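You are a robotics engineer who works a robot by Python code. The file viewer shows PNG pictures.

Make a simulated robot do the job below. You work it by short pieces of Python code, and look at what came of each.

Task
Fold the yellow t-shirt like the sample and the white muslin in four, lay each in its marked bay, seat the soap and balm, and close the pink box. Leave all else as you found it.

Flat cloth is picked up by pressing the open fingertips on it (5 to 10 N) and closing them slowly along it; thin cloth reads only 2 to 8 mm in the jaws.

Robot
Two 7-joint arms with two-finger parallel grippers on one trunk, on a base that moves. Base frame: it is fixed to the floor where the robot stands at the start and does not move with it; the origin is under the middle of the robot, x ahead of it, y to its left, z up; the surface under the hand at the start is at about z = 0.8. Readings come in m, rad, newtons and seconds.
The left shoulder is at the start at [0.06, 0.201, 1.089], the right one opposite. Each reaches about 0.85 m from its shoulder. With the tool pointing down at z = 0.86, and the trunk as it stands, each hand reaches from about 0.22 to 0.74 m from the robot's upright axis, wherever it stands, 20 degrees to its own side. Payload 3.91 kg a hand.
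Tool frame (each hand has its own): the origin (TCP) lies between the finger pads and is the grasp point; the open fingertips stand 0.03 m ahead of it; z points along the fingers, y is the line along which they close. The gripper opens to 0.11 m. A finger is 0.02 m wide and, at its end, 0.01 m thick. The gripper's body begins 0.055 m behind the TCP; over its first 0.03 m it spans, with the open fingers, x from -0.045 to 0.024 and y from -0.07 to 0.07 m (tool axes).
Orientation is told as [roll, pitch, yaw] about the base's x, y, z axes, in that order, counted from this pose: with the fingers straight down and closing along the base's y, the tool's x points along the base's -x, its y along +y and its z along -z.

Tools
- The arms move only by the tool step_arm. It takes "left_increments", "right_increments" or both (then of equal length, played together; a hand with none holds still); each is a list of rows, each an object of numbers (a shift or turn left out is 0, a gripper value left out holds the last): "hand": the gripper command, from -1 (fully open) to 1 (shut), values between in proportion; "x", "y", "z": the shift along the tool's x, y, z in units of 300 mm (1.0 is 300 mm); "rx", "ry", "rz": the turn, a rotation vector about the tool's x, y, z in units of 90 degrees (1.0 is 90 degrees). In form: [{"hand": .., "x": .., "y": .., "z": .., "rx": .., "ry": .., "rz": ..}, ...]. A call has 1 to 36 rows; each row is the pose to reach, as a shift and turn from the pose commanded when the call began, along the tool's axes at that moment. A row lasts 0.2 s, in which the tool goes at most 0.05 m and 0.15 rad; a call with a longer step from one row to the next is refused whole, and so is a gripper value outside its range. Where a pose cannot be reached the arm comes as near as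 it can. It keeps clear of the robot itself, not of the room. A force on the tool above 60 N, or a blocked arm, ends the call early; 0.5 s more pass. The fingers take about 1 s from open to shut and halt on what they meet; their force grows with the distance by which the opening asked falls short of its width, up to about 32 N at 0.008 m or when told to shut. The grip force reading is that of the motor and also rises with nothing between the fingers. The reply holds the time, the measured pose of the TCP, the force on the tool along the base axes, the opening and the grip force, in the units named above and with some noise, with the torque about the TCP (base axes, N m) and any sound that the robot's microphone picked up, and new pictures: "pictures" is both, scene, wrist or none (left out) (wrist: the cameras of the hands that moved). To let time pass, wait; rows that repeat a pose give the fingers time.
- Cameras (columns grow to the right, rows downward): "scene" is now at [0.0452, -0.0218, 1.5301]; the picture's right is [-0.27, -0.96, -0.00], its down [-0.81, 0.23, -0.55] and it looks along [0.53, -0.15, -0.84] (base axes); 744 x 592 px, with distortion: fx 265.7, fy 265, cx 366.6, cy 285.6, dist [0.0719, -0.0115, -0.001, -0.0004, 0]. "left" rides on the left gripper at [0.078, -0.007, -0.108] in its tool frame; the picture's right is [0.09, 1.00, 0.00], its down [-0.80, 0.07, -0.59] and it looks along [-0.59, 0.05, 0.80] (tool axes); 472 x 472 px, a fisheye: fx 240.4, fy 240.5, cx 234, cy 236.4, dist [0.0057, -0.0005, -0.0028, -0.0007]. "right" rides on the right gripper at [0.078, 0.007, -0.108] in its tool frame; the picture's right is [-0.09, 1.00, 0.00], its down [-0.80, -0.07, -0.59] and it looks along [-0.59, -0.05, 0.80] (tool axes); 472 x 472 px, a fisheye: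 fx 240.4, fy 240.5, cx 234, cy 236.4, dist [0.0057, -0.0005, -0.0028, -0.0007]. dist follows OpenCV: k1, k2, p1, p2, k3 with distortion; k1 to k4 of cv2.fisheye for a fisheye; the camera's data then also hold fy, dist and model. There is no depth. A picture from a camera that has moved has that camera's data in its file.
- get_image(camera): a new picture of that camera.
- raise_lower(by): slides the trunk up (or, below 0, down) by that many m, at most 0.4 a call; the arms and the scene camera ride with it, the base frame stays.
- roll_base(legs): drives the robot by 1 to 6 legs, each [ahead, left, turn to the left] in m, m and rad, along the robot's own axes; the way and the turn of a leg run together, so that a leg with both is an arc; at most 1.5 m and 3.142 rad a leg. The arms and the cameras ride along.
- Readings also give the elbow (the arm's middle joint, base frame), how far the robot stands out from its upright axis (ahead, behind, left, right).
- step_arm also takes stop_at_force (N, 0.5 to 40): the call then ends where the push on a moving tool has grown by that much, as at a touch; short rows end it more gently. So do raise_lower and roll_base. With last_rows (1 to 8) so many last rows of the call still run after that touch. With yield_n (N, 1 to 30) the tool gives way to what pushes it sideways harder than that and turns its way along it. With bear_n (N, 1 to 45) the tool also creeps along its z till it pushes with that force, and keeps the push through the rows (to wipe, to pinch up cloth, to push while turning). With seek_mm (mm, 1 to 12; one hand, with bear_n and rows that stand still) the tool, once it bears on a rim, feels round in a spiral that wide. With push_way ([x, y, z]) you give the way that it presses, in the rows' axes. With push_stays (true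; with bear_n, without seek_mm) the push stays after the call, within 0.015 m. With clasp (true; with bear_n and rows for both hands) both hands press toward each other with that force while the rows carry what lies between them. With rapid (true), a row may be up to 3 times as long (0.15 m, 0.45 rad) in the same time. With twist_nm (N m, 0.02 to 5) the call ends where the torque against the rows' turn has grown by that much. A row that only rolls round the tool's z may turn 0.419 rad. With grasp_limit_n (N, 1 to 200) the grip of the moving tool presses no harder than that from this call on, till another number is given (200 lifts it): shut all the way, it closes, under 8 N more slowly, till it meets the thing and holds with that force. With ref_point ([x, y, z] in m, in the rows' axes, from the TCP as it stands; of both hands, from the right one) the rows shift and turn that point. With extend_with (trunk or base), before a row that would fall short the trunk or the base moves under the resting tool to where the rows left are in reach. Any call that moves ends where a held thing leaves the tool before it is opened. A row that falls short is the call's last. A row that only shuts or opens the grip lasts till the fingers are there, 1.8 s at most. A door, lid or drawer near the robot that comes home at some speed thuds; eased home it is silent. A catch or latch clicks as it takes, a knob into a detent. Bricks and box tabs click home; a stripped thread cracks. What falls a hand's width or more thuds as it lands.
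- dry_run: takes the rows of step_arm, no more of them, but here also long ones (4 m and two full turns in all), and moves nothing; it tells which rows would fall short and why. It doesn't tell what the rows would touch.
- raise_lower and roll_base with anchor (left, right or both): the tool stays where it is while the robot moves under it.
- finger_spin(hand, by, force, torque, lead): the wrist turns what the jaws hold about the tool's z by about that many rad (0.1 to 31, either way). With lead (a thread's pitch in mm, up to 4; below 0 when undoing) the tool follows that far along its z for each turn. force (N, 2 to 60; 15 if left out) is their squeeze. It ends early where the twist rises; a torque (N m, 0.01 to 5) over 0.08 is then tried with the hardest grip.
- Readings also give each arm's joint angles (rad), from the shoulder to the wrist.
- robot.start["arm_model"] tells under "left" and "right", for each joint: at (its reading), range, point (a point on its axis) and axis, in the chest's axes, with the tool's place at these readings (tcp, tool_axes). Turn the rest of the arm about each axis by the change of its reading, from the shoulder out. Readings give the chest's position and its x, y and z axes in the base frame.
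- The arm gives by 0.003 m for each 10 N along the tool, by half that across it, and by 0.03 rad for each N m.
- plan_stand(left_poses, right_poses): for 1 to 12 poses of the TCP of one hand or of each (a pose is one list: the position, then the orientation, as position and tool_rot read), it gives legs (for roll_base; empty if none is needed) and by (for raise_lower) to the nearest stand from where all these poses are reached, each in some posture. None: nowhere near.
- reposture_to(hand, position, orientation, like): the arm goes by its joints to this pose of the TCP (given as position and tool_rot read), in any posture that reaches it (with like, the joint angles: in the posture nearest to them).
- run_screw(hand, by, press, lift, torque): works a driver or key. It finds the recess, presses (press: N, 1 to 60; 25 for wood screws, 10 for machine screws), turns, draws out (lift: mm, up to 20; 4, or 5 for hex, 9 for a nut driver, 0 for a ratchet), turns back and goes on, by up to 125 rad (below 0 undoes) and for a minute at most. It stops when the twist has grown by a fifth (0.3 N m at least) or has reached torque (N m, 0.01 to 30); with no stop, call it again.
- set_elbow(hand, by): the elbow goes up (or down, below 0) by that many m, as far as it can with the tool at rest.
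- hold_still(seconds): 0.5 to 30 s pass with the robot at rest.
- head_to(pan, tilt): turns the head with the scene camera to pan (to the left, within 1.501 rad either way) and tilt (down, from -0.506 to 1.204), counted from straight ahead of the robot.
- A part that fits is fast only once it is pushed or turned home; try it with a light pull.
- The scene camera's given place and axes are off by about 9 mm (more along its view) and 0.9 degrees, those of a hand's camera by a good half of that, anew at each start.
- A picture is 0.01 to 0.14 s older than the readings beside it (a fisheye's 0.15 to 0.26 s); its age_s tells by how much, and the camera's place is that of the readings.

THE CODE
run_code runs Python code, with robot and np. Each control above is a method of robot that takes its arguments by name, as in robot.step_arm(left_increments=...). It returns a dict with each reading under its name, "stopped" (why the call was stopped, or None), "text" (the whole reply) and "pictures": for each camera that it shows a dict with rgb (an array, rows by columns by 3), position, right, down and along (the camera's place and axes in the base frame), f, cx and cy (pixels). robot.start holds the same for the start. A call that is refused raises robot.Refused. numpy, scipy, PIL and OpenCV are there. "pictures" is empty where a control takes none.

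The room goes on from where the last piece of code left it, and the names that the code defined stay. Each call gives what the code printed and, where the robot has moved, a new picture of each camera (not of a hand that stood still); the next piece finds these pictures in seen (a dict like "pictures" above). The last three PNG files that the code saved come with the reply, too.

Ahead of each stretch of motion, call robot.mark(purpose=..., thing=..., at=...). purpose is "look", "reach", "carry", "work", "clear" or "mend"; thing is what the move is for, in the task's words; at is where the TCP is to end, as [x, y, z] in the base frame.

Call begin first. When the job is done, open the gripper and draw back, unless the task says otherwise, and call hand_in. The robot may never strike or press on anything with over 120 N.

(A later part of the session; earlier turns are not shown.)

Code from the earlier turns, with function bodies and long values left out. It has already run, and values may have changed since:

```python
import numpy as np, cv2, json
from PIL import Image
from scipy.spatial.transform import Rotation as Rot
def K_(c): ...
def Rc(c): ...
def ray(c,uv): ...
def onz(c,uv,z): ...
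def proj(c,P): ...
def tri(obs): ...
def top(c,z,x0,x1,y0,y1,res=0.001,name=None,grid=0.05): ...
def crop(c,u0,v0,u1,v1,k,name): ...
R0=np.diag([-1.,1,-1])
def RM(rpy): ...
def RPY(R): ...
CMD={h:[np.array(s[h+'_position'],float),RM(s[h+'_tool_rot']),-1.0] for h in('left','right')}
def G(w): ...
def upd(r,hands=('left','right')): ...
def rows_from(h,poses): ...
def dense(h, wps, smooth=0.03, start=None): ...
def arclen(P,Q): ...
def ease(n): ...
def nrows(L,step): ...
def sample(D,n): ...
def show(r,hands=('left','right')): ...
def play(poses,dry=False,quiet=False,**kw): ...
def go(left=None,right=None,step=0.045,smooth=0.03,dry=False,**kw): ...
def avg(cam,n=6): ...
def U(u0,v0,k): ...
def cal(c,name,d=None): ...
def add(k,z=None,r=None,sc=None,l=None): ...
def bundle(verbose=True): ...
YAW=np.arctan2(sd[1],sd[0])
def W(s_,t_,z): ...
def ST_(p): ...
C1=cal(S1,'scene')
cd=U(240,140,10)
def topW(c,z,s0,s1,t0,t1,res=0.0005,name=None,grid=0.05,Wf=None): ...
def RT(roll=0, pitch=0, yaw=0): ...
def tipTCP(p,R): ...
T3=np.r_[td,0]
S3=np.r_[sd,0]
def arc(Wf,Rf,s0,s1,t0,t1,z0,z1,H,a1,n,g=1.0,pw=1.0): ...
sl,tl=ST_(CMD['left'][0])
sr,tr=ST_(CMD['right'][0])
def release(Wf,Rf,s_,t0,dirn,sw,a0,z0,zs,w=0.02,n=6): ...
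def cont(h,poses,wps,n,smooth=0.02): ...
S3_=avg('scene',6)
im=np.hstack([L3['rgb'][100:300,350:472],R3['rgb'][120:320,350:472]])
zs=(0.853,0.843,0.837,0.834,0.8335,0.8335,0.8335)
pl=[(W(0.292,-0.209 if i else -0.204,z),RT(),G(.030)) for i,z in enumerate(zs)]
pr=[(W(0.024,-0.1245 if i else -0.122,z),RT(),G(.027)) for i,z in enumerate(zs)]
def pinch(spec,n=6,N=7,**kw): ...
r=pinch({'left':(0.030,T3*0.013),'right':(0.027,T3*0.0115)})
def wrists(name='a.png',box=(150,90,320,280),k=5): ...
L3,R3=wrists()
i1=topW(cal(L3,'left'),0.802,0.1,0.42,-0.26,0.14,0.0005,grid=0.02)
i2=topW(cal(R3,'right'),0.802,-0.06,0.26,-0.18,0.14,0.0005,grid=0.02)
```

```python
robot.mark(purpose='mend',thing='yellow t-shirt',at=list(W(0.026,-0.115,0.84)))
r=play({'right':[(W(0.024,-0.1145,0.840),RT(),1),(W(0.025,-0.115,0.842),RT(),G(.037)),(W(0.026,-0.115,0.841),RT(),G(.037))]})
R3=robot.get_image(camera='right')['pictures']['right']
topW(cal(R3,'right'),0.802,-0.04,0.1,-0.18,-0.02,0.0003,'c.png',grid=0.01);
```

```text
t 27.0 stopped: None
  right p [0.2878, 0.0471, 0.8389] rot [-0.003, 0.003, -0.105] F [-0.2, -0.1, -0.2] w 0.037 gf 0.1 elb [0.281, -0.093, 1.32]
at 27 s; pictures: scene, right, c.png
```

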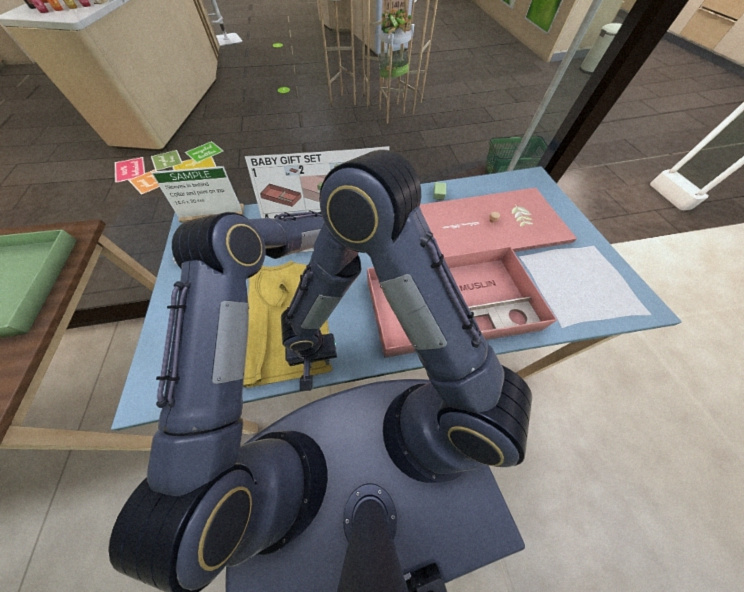

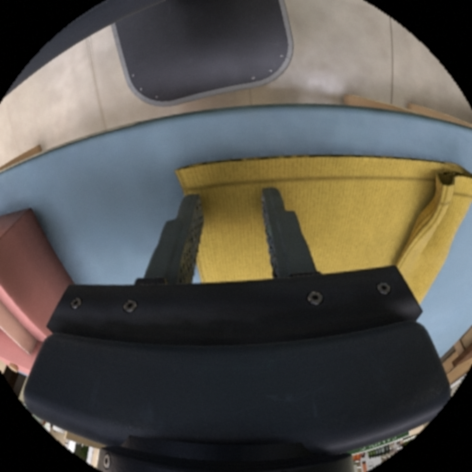

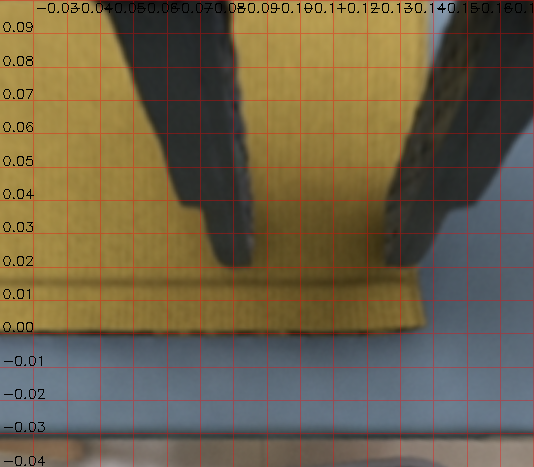

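```python
robot.mark(purpose='mend',thing='yellow t-shirt',at=list(W(0.026,-0.102,0.832)))
r=play({'right':[(W(0.026,-0.1165,z),RT(),G(.037)) for z in(0.836,0.8345,0.8345,0.8345)]},bear_n=7)
def pinch(spec,n=8,N=7,**kw):
    poses={}
    for h,(w,sh) in spec.items():
        p,R,_=CMD[h];L=[]
        for i in range(1,n+4):
            L.append((p+np.array(sh)*np.clip((i-0.5)/n,0,1),R,G(w*max(0,1-i/n))))
        poses[h]=L
    return play(poses,bear_n=N,**kw)
r=pinch({'right':(0.037,T3*0.016)});show(r)
L3,R3=wrists()
i1=topW(cal(L3,'left'),0.802,0.1,0.42,-0.26,0.14,0.0005,grid=0.02);i2=topW(cal(R3,'right'),0.802,-0.06,0.26,-0.18,0.14,0.0005,grid=0.02)
Image.fromarray(np.hstack([i1,i2])).save('c.png')
for h in CMD: print(h,ST_(CMD[h][0]))
```

```text
t 28.1 stopped: None
  right p [0.2874, 0.0463, 0.8322] rot [0.0, 0.002, -0.105] F [0.3, 0.3, 5.6] w 0.037 gf 0.1 elb [0.282, -0.088, 1.317]
t 30.5 stopped: None
  right p [0.2892, 0.061, 0.8322] rot [-0.007, 0.0, -0.099] F [0.3, -2.5, 6.7] w 0.0036 gf 31.7 elb [0.282, -0.08, 1.313]
t 30.5 stopped: None
  left p [0.5427, -0.0643, 0.8325] rot [-0.005, -0.005, -0.106] F [0.0, -1.6, 7.1] w 0.0021 gf 32.3 elb [0.358, 0.1109, 1.22]
  right p [0.2892, 0.061, 0.8322] rot [-0.007, 0.0, -0.099] F [0.3, -2.5, 6.7] w 0.0036 gf 31.7 elb [0.282, -0.08, 1.313]
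left [ 0.2911 -0.1996]
right [ 0.0261 -0.1007]
at 31 s; pictures: scene, right, a.png, c.png
```

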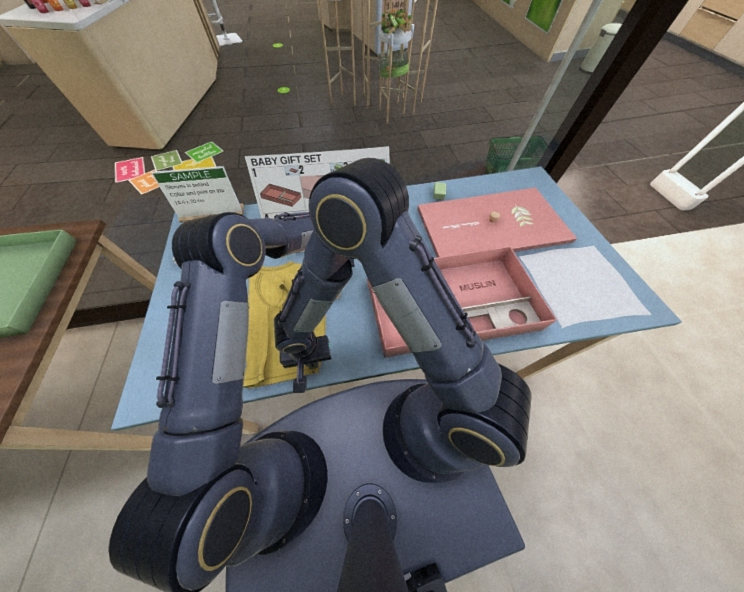

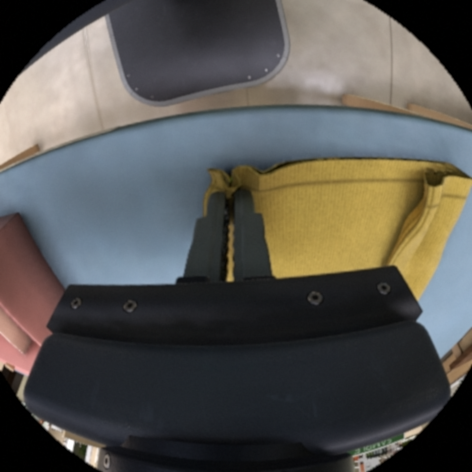

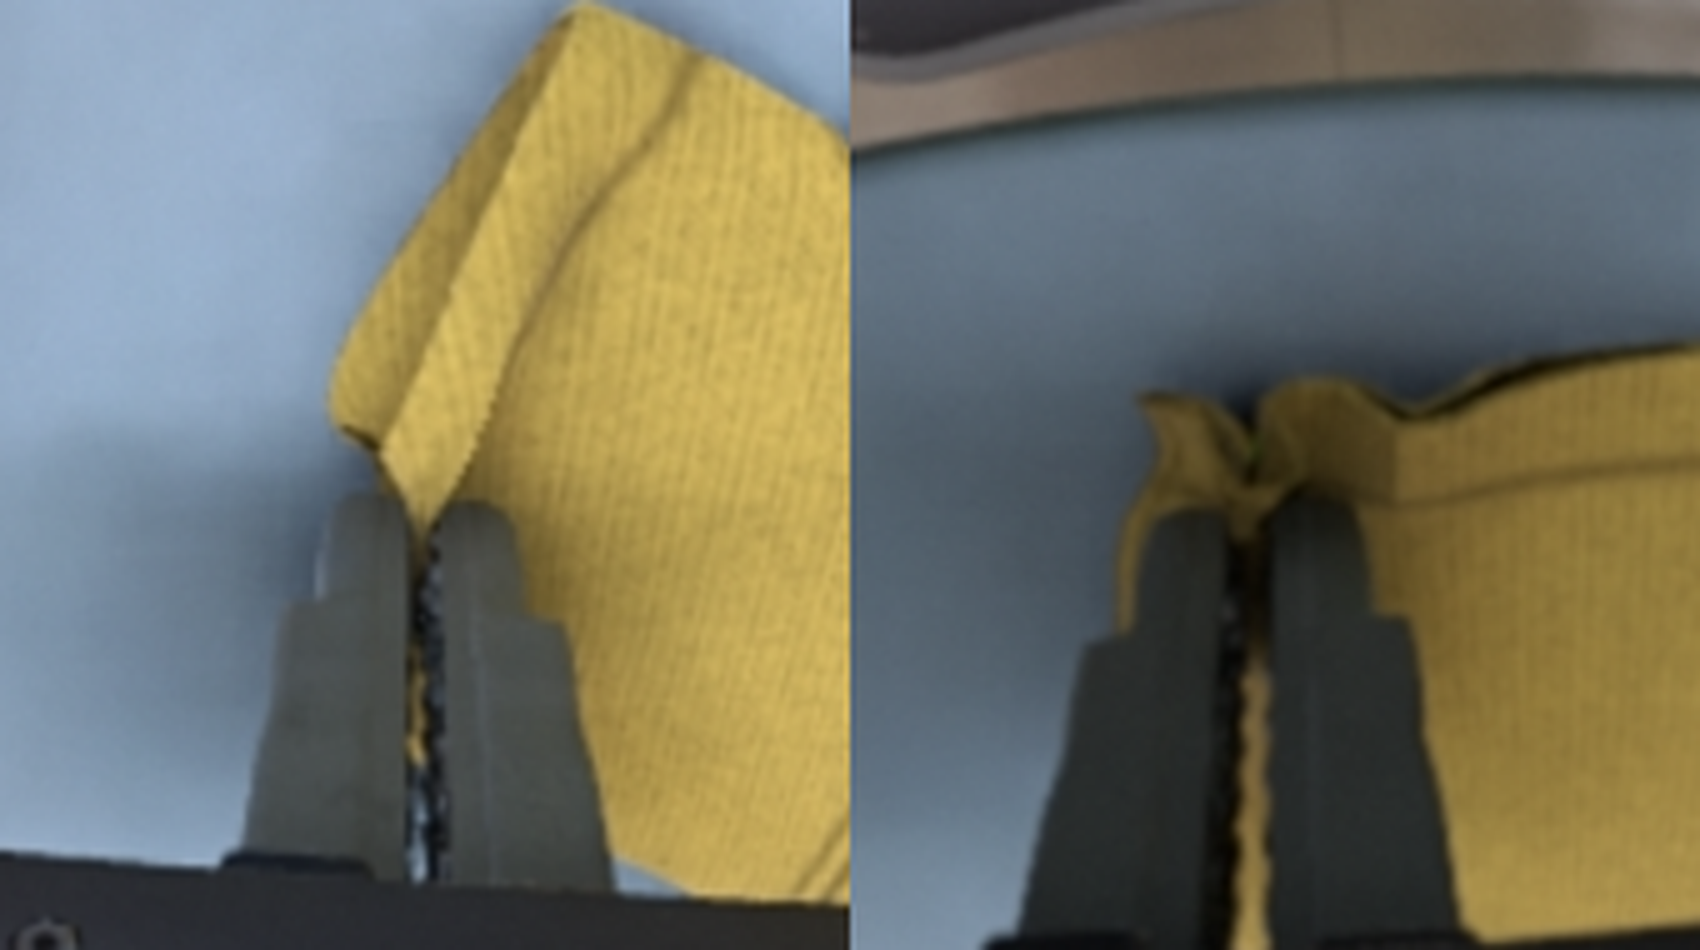

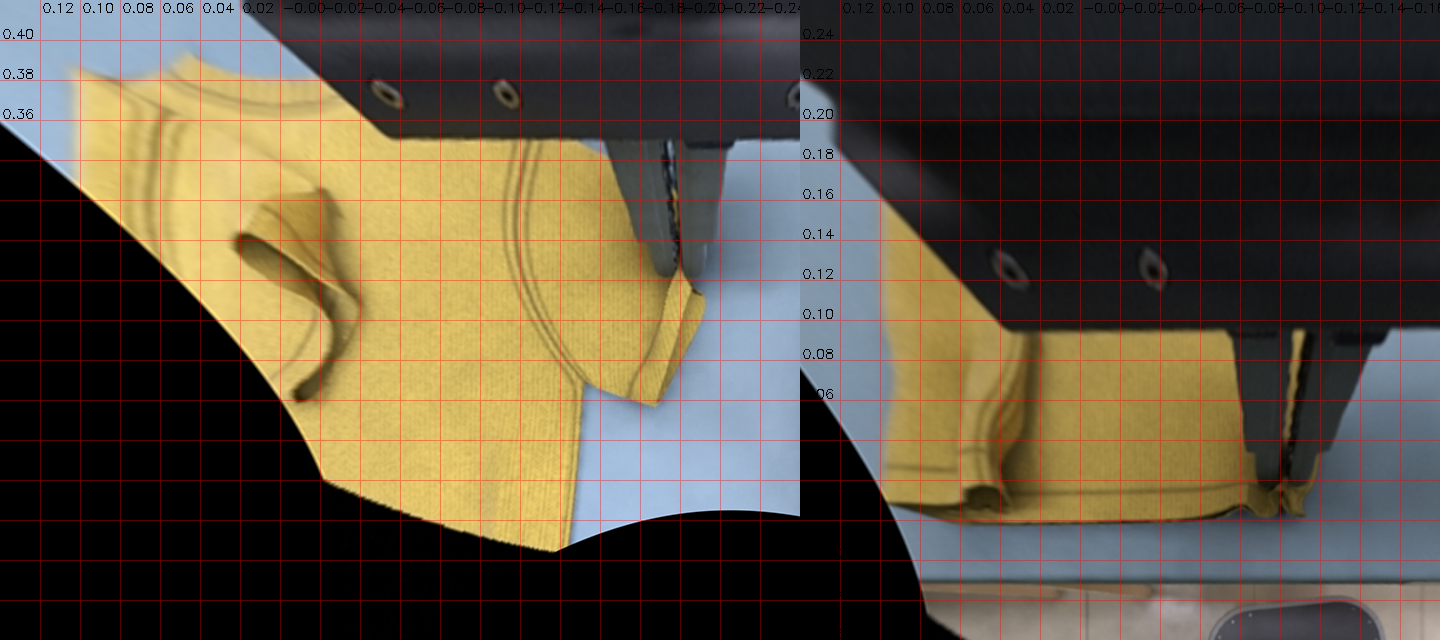

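```python
sl,tl=ST_(CMD['left'][0]);sr,tr=ST_(CMD['right'][0])
pl=arc(W,lambda a:RT(a),sl,sl,tl,0.030,0.805,0.826,0.080,-0.80,16)
pr=arc(W,lambda a:RT(a),sr,sr,tr,-0.055,0.805,0.820,0.018,-0.76,16)
r=play({'left':pl,'right':pr},dry=True)
if 'every row' in r['text']:
    robot.mark(purpose='work',thing='yellow t-shirt',at=list(pl[-1][0]))
    r=play({'left':pl,'right':pr})
    L3,R3=wrists(box=(110,0,330,280),k=4)
    i1=topW(cal(L3,'left'),0.812,0.1,0.42,-0.18,0.18,0.0005,grid=0.02);i2=topW(cal(R3,'right'),0.803,-0.06,0.26,-0.18,0.18,0.0005,grid=0.02)
    Image.fromarray(np.hstack([i1,i2])).save('c.png')
```

```text
every row is in reach
t 34.9 stopped: None
  left p [0.5676, 0.187, 0.8436] rot [-0.799, 0.007, -0.101] F [-0.2, 0.2, 0.4] w 0.002 gf 32.1 elb [0.326, 0.401, 1.15]
  right p [0.2958, 0.1276, 0.8402] rot [-0.754, 0.003, -0.103] F [0.1, -0.4, 0.5] w 0.0036 gf 32.4 elb [0.256, 0.048, 1.205]
at 36 s; pictures: scene, right, left, a.png, c.png
```

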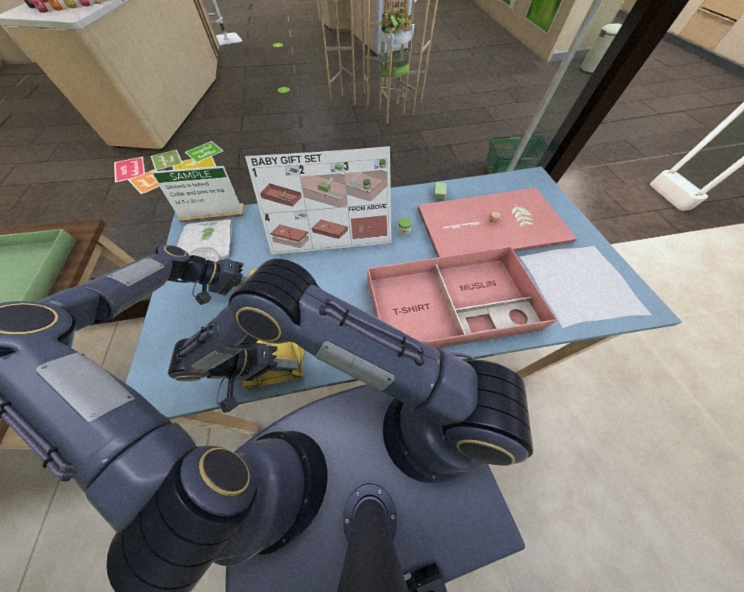

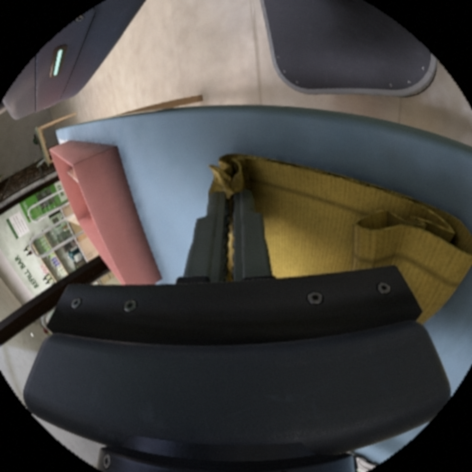

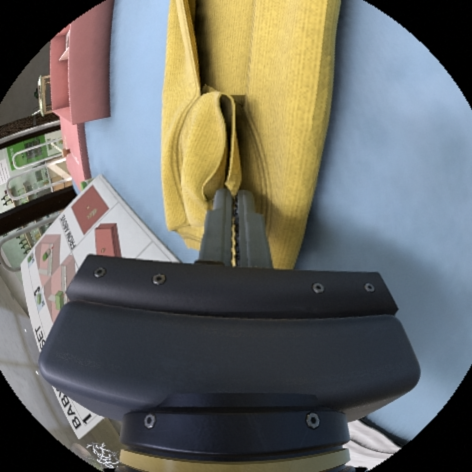

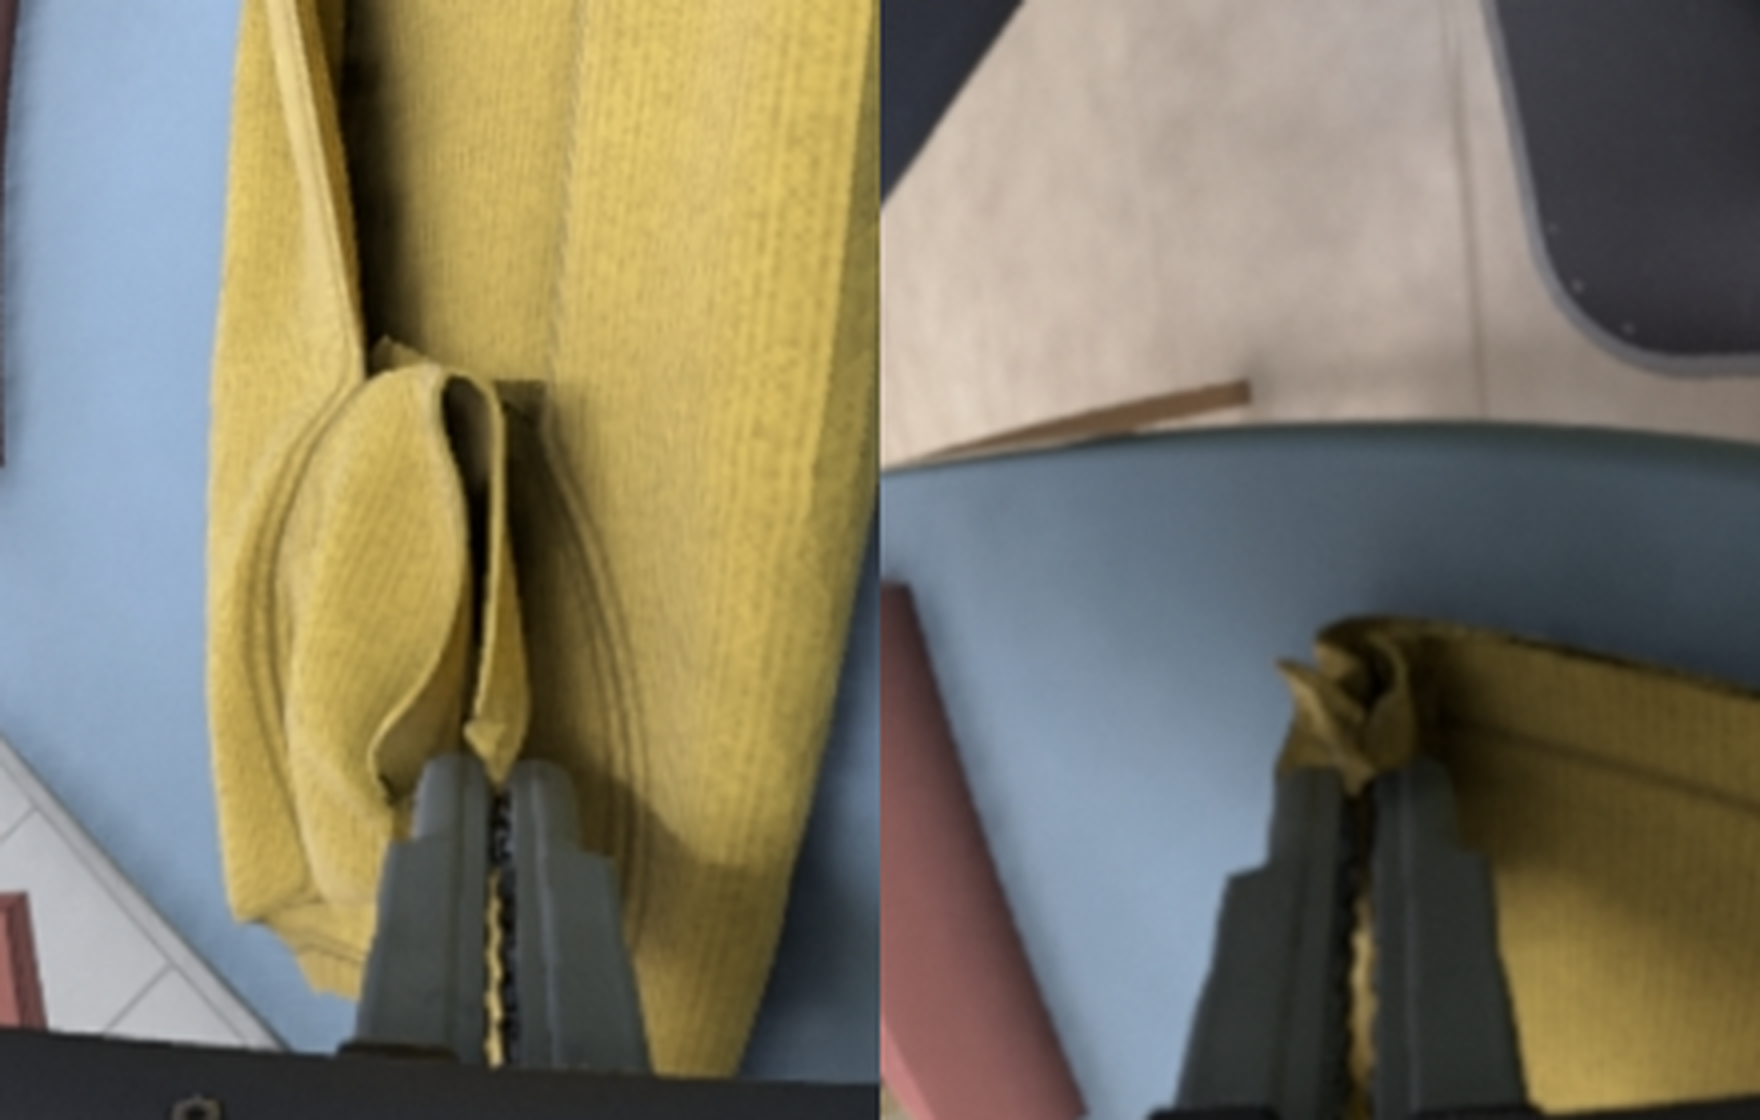

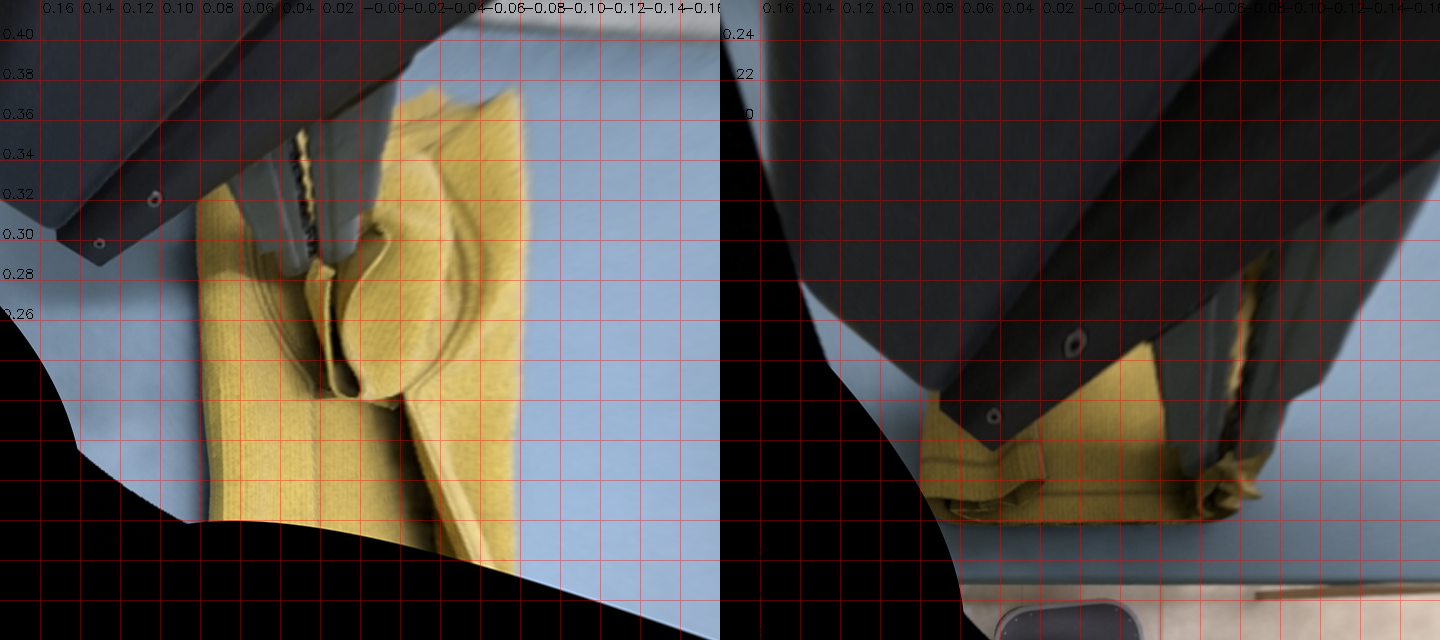

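```python
pl=release(W,lambda a:RT(a),sl,0.030,1,0.05,-0.80,0.826,0.828,n=6)
pr=release(W,lambda a:RT(a),sr,-0.055,1,0.055,-0.76,0.820,0.812,n=6)
def RL_(lean=0,pitch=0): return Rot.from_euler('z',YAW).as_matrix()@Rot.from_euler('xy',[-lean,pitch]).as_matrix()@Rot.from_euler('z',-np.pi/2).as_matrix()@R0
def RR_(lean=0,pitch=0): return Rot.from_euler('z',YAW).as_matrix()@Rot.from_euler('xy',[lean,pitch]).as_matrix()@Rot.from_euler('z',np.pi/2).as_matrix()@R0
print(RL_(0.2),RR_(0.2))
for lean in(0,0.1,0.2):
    a_,b_=RL_(lean),RR_(lean)
    tl_=[pl[-1],(W(0.2,0.13,0.92),RT(0,0,-0.8),G(.045))]+[(tipTCP(W(s_,0.06,z),a_),a_,1) for s_,z in((0.035,0.87),(0.035,0.803),(0.2,0.95),(0.36,0.83),(0.21,0.81),(0.3,1.1))]+[(tipTCP(W(s_,-0.39+0.06,z),a_),a_,1) for s_,z in((0.08,1.1),(0.1,1.0),(0.25,0.82))]
    tr_=[pr[-1],(W(0.03,-0.05,0.90),RT(0,0,0.8),G(.045))]+[(tipTCP(W(s_,-0.06,z),b_),b_,1) for s_,z in((0.035,0.87),(0.035,0.803),(0.2,0.95),(0.36,0.83),(0.21,0.81),(0.3,1.1))]+[(tipTCP(W(s_,-0.39-0.06,z),b_),b_,1) for s_,z in((0.08,1.1),(0.1,1.0),(0.25,0.82))]
    print('lean',lean);play({'left':tl_,'right':tr_},dry=True)
```

```text
[[ 0.1002  0.9948 -0.0203]
 [ 0.9749 -0.1023 -0.1976]
 [-0.1987 -0.     -0.9801]] [[-0.1002 -0.9948  0.0203]
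 [-0.9749  0.1023  0.1976]
 [-0.1987  0.     -0.9801]]
lean 0
every row is in reach
lean 0.1
every row is in reach
lean 0.2
every row is in reach
at 36 s; pictures: scene
```

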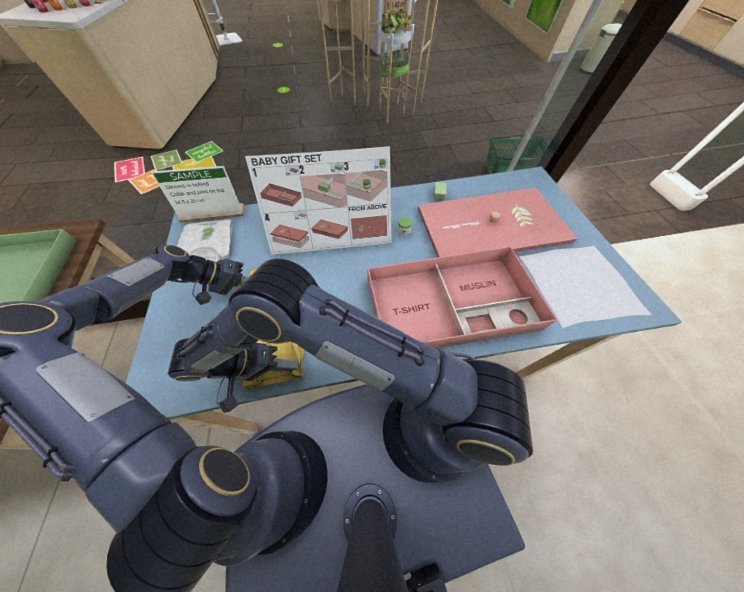

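```python
for half in(0.055,0.05,0.045,0.03):
    a_,b_=RL_(0),RR_(0)
    tl_=[pl[-1],(W(0.2,0.13,0.92),RT(0,0,-0.8),G(.045))]+[(tipTCP(W(s_,half,z),a_),a_,1) for s_,z in((0.035,0.87),(0.035,0.803))]
    tr_=[pr[-1],(W(0.03,-0.05,0.90),RT(0,0,0.8),G(.045))]+[(tipTCP(W(s_,-half,z),b_),b_,1) for s_,z in((0.035,0.87),(0.035,0.803))]
    print('half',half);play({'left':tl_,'right':tr_},dry=True)
Lc=cal(L3,'left')
crop(L3,0,160,200,472,4,'a.png')
```

```text
half 0.055
every row is in reach
half 0.05
every row is in reach
half 0.045
every row is in reach
half 0.03
left hand would fall short: row 3, 4 (row 3: the arm would meet the other arm; short by 0.024 m and 0.105 rad; the last pose is in reach with the trunk moved by -0.35 m; with extend_with the robot looks for a place from which the rows are in reach)
right hand would fall short: row 3, 4 (row 3: the arm would meet the other arm; short by 0.002 m and 0.052 rad; another posture of the arm reaches the last pose; with extend_with the robot looks for a place from which the rows are in reach)
at 36 s; pictures: scene, a.png
```

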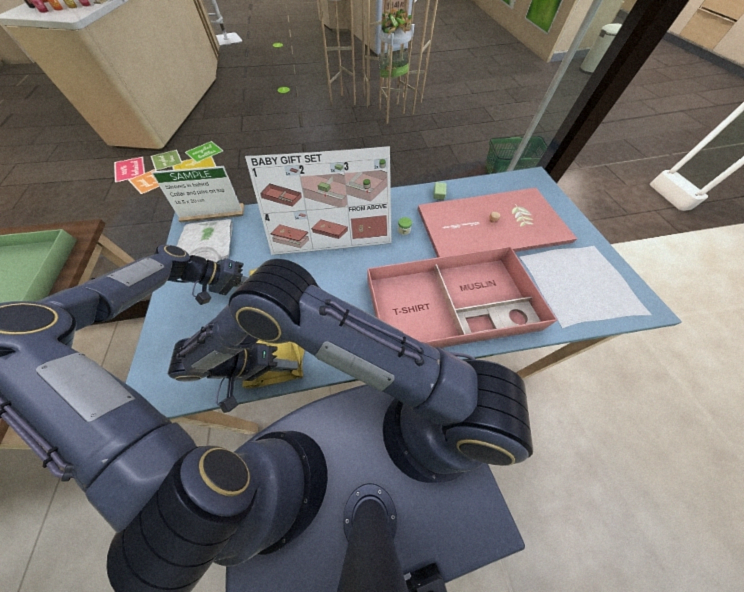

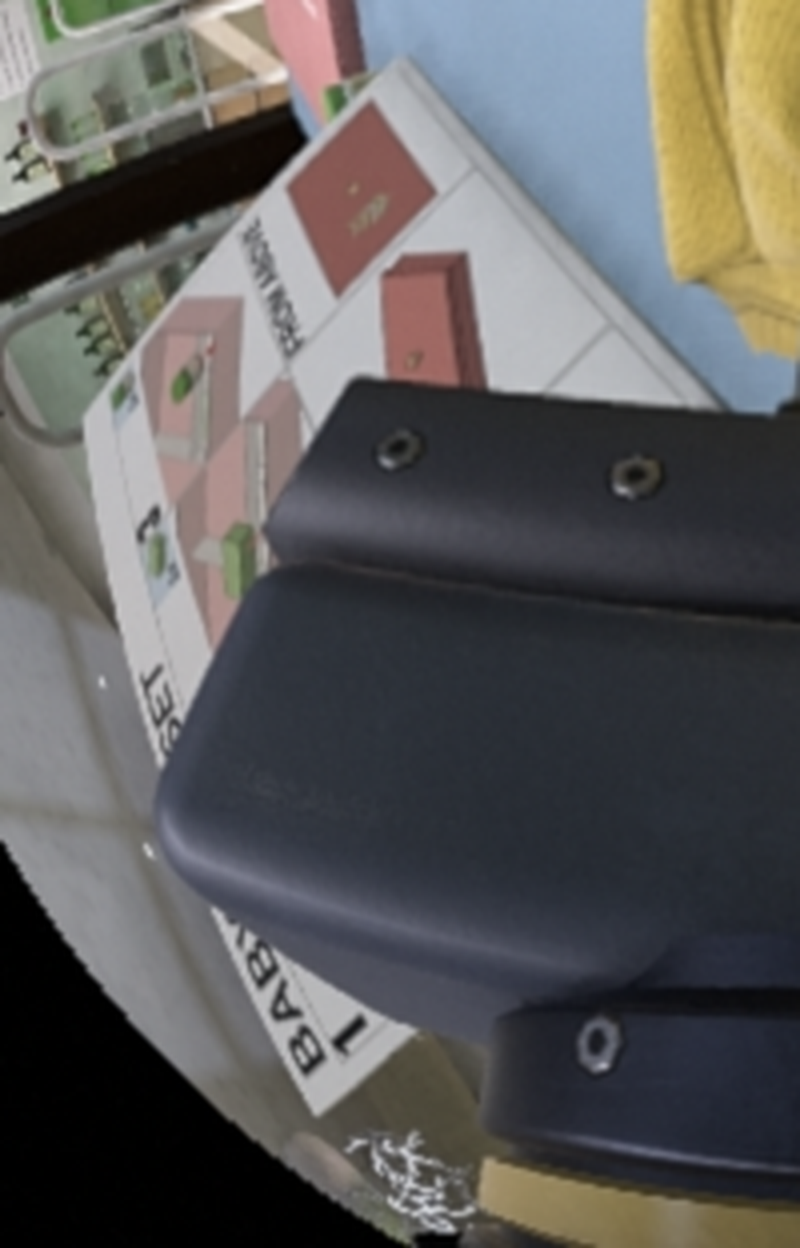

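```python
lc=U(0,160,4)
for n_,p,q in(('TL',(318,1116),(46,162)),('TR',(82,418),(1490,62)),('BR',(405,58),(1512,1028))):
    X,e=tri([(Lc,lc(*p)),(C1,cd(*q))]);print(n_,X,ST_(X),e)
pl2=cont('left',pl,[(W(0.27,0.11,0.91),RT(0,0,-0.3),G(.03)),(W(0.10,0.10,0.92),RT(0,0,-1.35),G(.045)),(W(0.032,0.062,0.895),RL_(),None)],14)
pr2=cont('right',pr,[(W(0.026,0.0,0.89),RT(0,0,0.2),G(.03)),(W(0.03,-0.07,0.905),RT(0,0,1.2),G(.045)),(W(0.032,-0.062,0.895),RR_(),None)],14)
r=play({'left':pl2,'right':pr2},dry=True)
if 'every row' in r['text']:
    robot.mark(purpose='clear',thing='yellow t-shirt',at=list(pl2[-1][0]))
    r=play({'left':pl2,'right':pr2})
```

```text
TL [0.8543 0.1078 1.0631] [0.5835 0.0037] [array([0.1, 1.2]), array([0.8, 0.3])]
TR [ 0.7856 -0.3063  1.0634] [ 0.5575 -0.4153] [array([-0.2,  0.7]), array([0.3, 0.5])]
BR [ 0.6404 -0.2822  0.8015] [ 0.4106 -0.4062] [array([-0.1,  0.3]), array([0.1, 0.2])]
every row is in reach
t 41.0 stopped: None
  left p [0.3105, 0.2234, 0.8929] rot [-0.005, 0.0, -1.676] F [0.3, 0.4, 0.2] w 0.0441 gf 0.1 elb [0.2, 0.35, 1.359]
  right p [0.299, 0.099, 0.8931] rot [0.005, -0.002, 1.464] F [-0.1, -0.1, 0.4] w 0.0456 gf 0.2 elb [0.321, -0.141, 1.2959]
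at 41 s; pictures: scene, right, left
```

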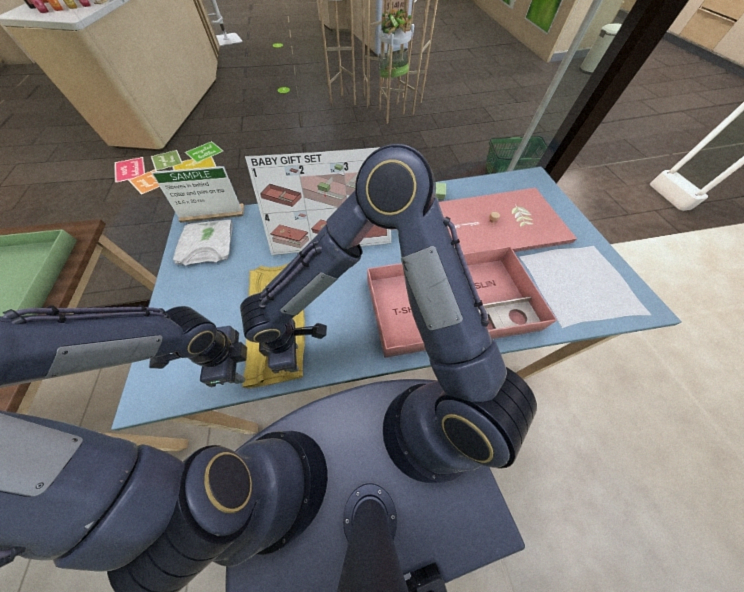

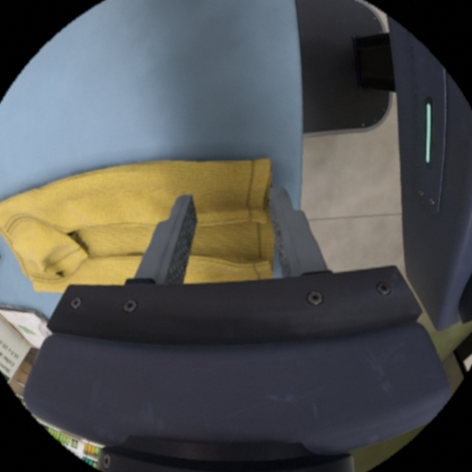

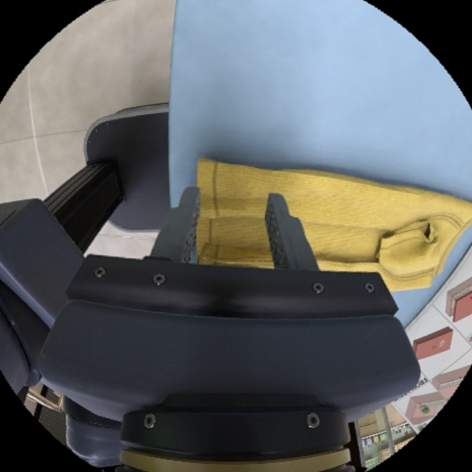

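```python
L4=avg('left',4);R4=avg('right',4);S4=avg('scene',6)
ims=[topW(cal(c_,n_),0.808,-0.04,0.42,-0.12,0.12,0.0005,grid=0.02) for c_,n_ in((L4,'left'),(R4,'right'),(S4,'scene'))]
Image.fromarray(np.hstack(ims)).save('a.png')
im=np.vstack([L4['rgb'][140:300,180:472],R4['rgb'][140:300,0:292]]);crop(im,0,0,292,320,4,'b.png')
```

```text
at 41 s; pictures: a.png, b.png
```

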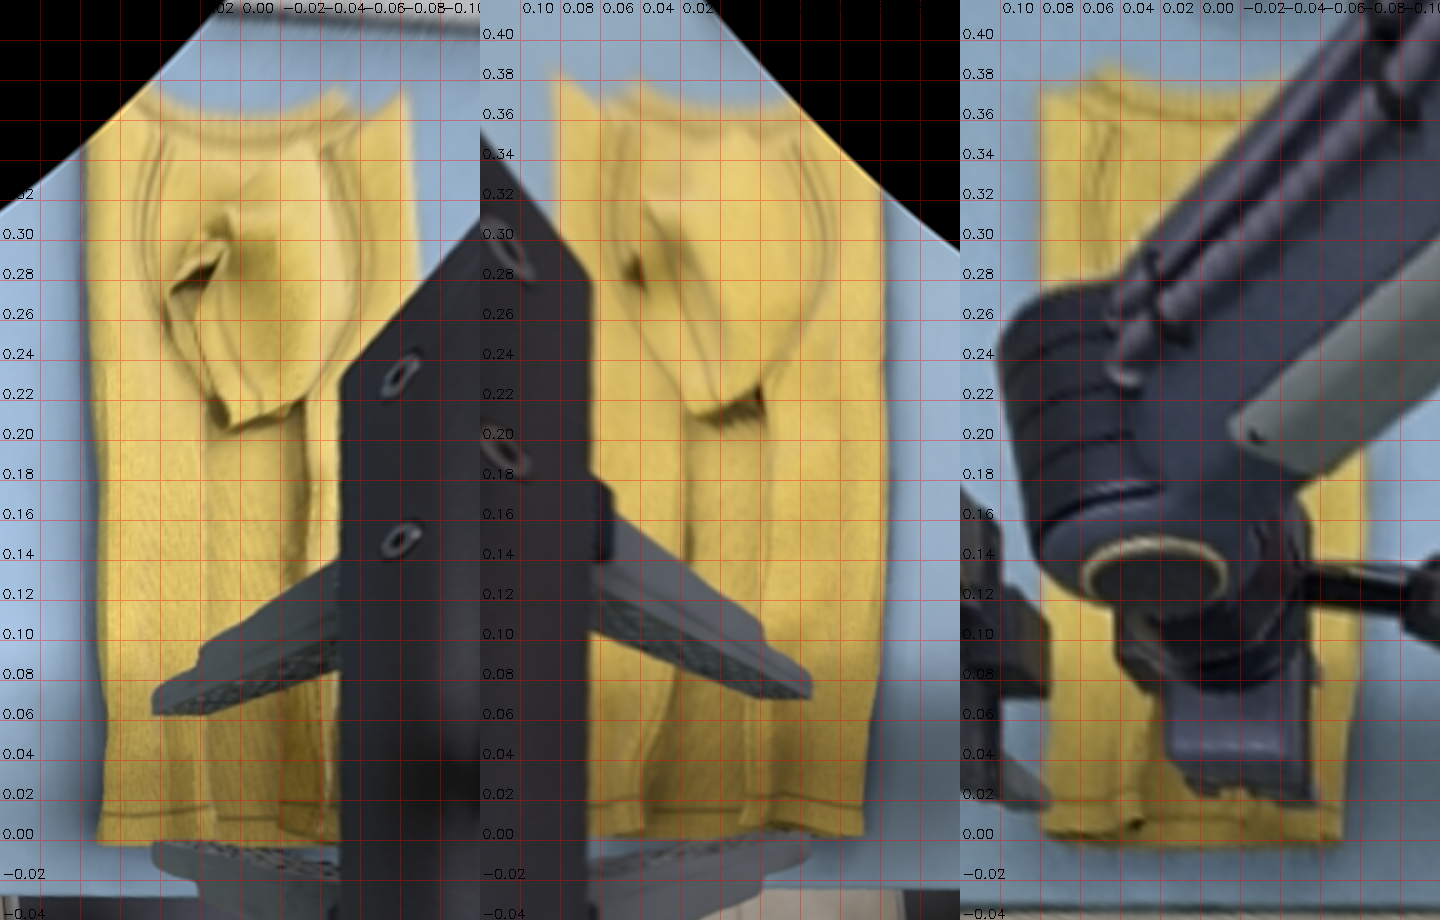

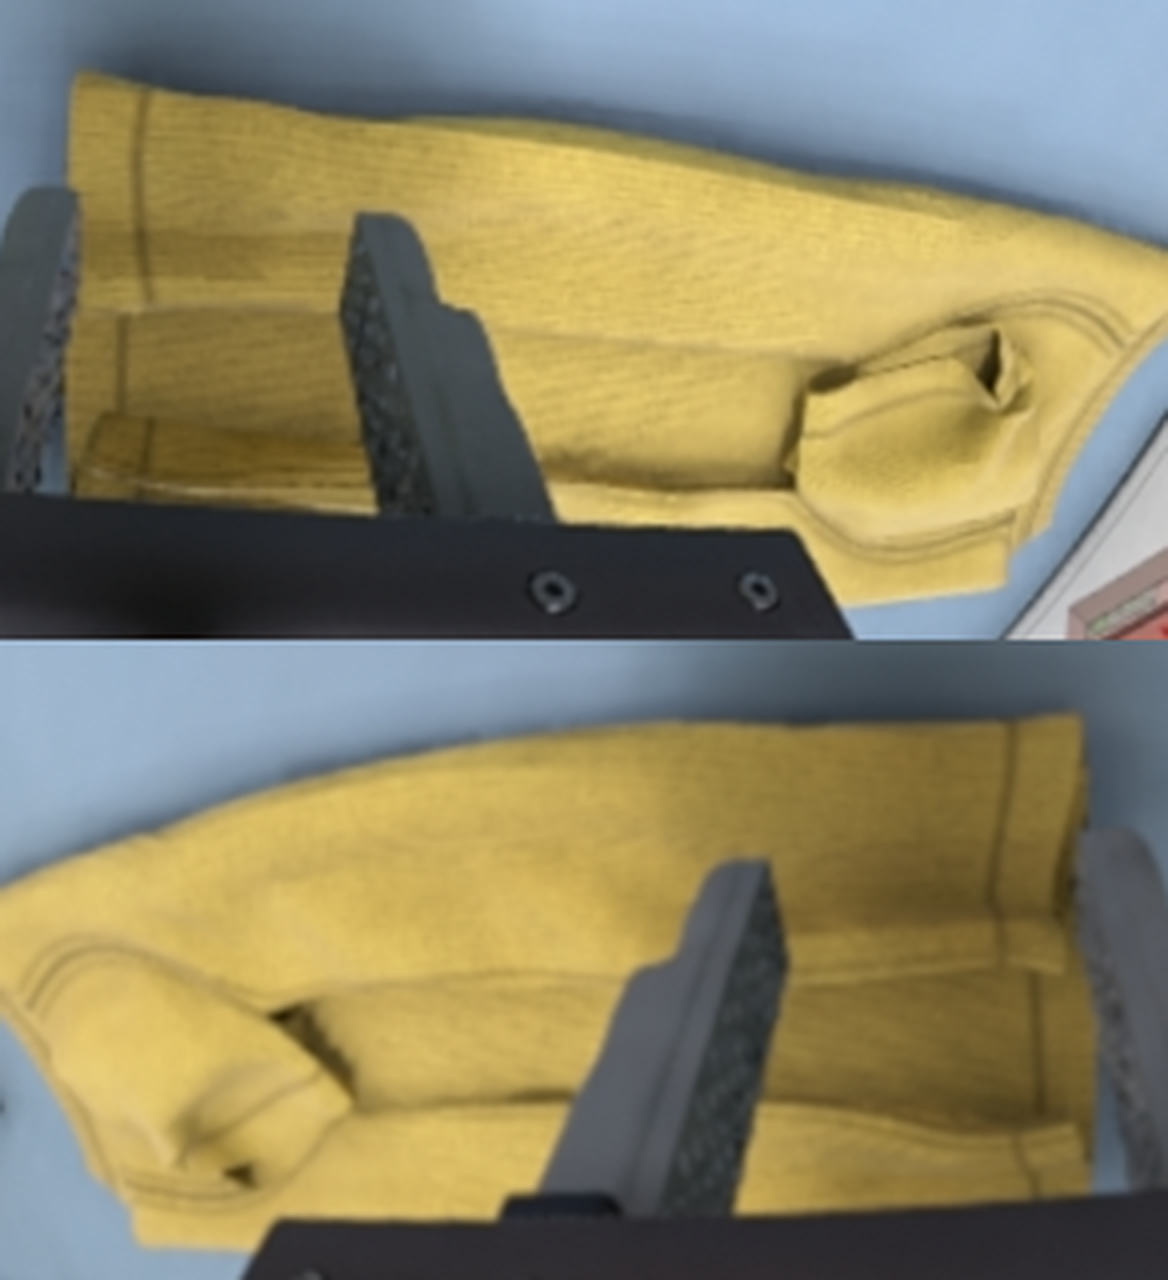

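```python
robot.mark(purpose='reach',thing='yellow t-shirt',at=list(W(0.037,0.058,0.835)))
zs=(0.875,0.855,0.843,0.838,0.8365,0.8365,0.8365,0.8365)
pl=[(W(0.037,0.058,z),RL_(),G(.046)) for z in zs];pr=[(W(0.037,-0.055,z),RR_(),G(.046)) for z in zs]
r=play({'left':pl,'right':pr},dry=True)
r=play({'left':pl[:3],'right':pr[:3]},quiet=True)
r=play({'left':pl[3:],'right':pr[3:]},bear_n=8)
robot.mark(purpose='work',thing='yellow t-shirt',at=list(W(0.056,0.058,0.835)))
r=pinch({'left':(0.046,S3*0.019),'right':(0.046,S3*0.019)},n=9,N=8)
L3,R3=wrists(box=(130,90,340,290),k=4)
for h in CMD: print(h,ST_(CMD[h][0]))
```

```text
every row is in reach
t 44.2 stopped: None
  left p [0.3146, 0.2187, 0.8356] rot [-0.002, -0.005, -1.667] F [1.3, -0.5, 5.5] w 0.0461 gf 0.1 elb [0.262, 0.337, 1.323]
  right p [0.3048, 0.1063, 0.8352] rot [0.007, -0.004, 1.463] F [-1.5, -0.2, 7.7] w 0.0456 gf 0.1 elb [0.338, -0.112, 1.26]
t 46.7 stopped: None
  left p [0.3326, 0.2163, 0.8355] rot [-0.014, -0.002, -1.674] F [-2.2, -0.2, 8.3] w 0.0083 gf 14.7 elb [0.267, 0.34, 1.317]
  right p [0.3221, 0.1046, 0.8351] rot [0.002, -0.01, 1.466] F [-2.1, 0.2, 8.3] w 0.0078 gf 13.5 elb [0.342, -0.12, 1.257]
left [0.0534 0.0582]
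right [ 0.0544 -0.054 ]
at 47 s; pictures: scene, right, left, a.png
```

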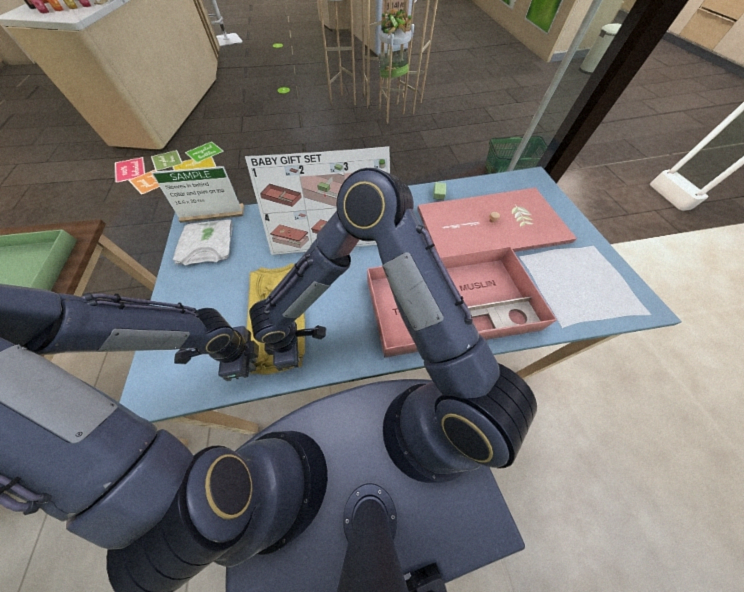

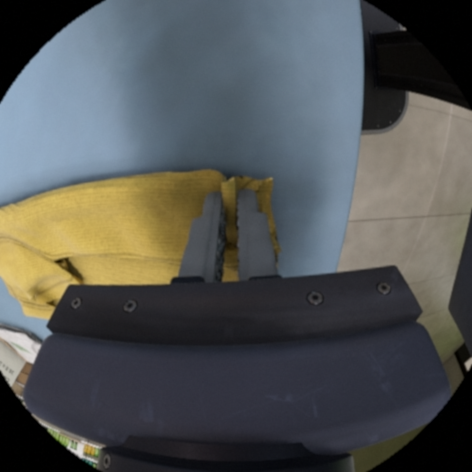

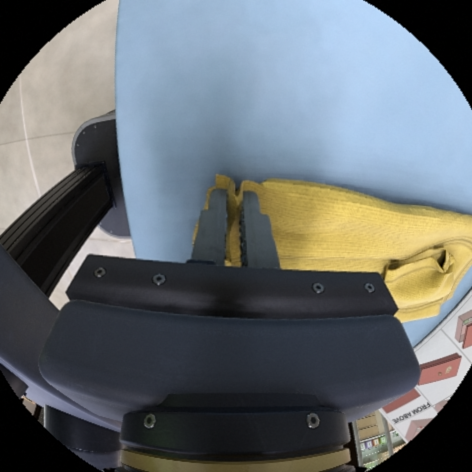

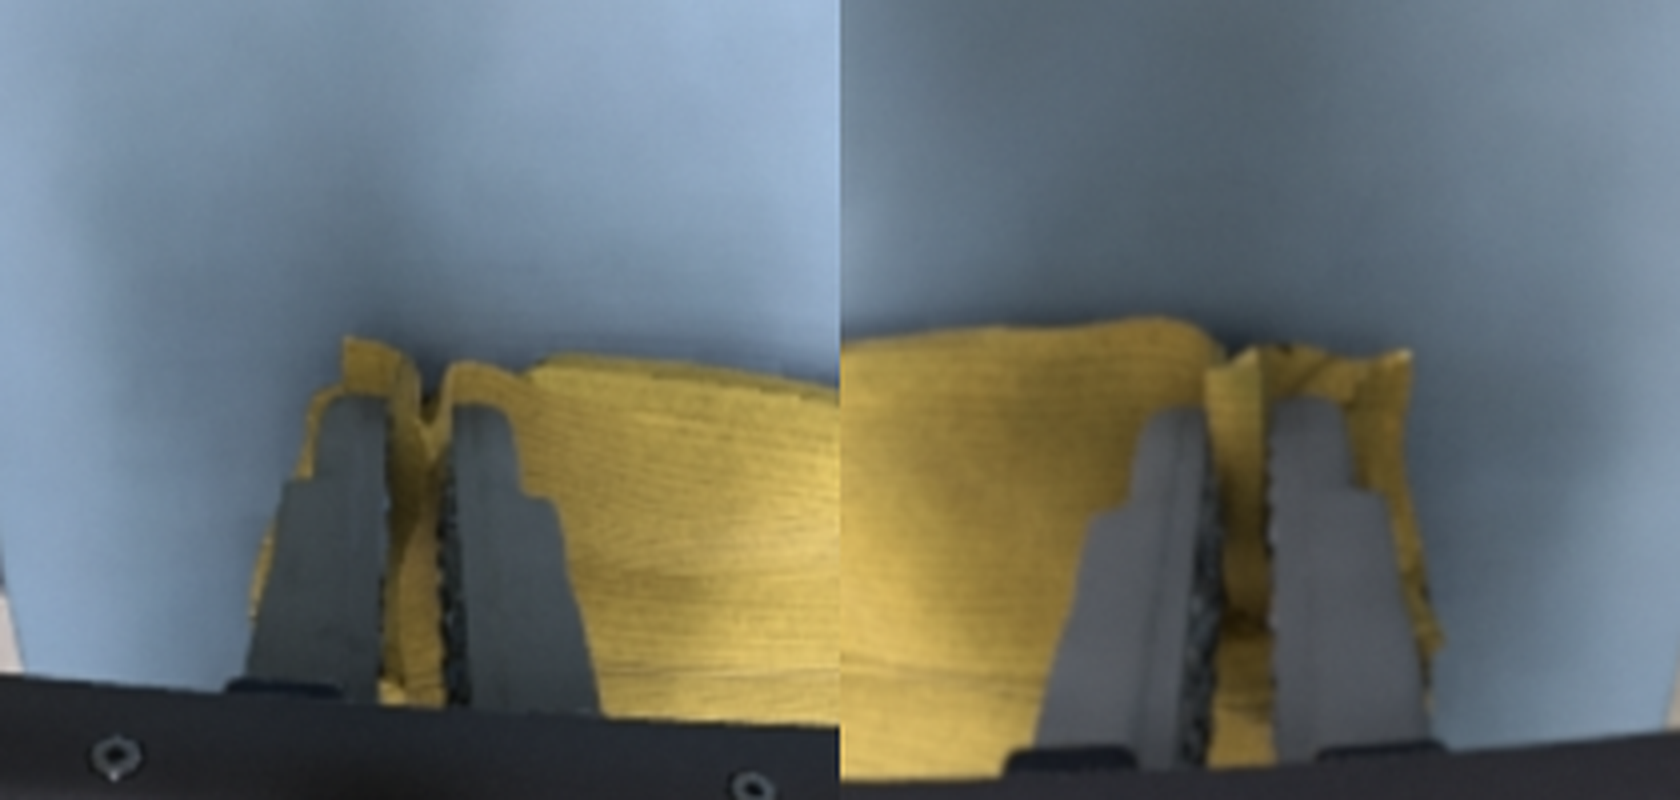

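```python
sl,tl=ST_(CMD['left'][0]);sr,tr=ST_(CMD['right'][0])
pl=arc(W,lambda a:RL_(0,a),sl,0.322,tl,0.058,0.808,0.836,0.098,0.10,18)
pr=arc(W,lambda a:RR_(0,a),sr,0.322,tr,-0.056,0.808,0.836,0.098,0.10,18)
print(pl[-1][1][:,2])
r=play({'left':pl,'right':pr},dry=True)
if 'every row' in r['text']:
    robot.mark(purpose='work',thing='yellow t-shirt',at=list(pl[-1][0]))
    r=play({'left':pl,'right':pr})
    L3,R3=wrists(box=(20,90,452,290),k=2)
    ims=[topW(cal(c_,n_),0.812,0.12,0.44,-0.12,0.12,0.0004,grid=0.02) for c_,n_ in((L3,'left'),(R3,'right'))]
    Image.fromarray(np.hstack(ims)).save('c.png')
```

```text
[-0.0993  0.0102 -0.995 ]
every row is in reach
t 51.3 stopped: None
  left p [0.6041, 0.1899, 0.8658] rot [-0.096, 0.0, -1.67] F [0.1, -0.9, -0.2] w 0.008 gf 13.5 elb [0.363, 0.295, 1.206]
  right p [0.5926, 0.074, 0.8625] rot [0.101, 0.002, 1.471] F [-0.2, 0.7, 0.3] w 0.0077 gf 13.3 elb [0.385, -0.127, 1.145]
at 51 s; pictures: scene, right, left, a.png, c.png
```

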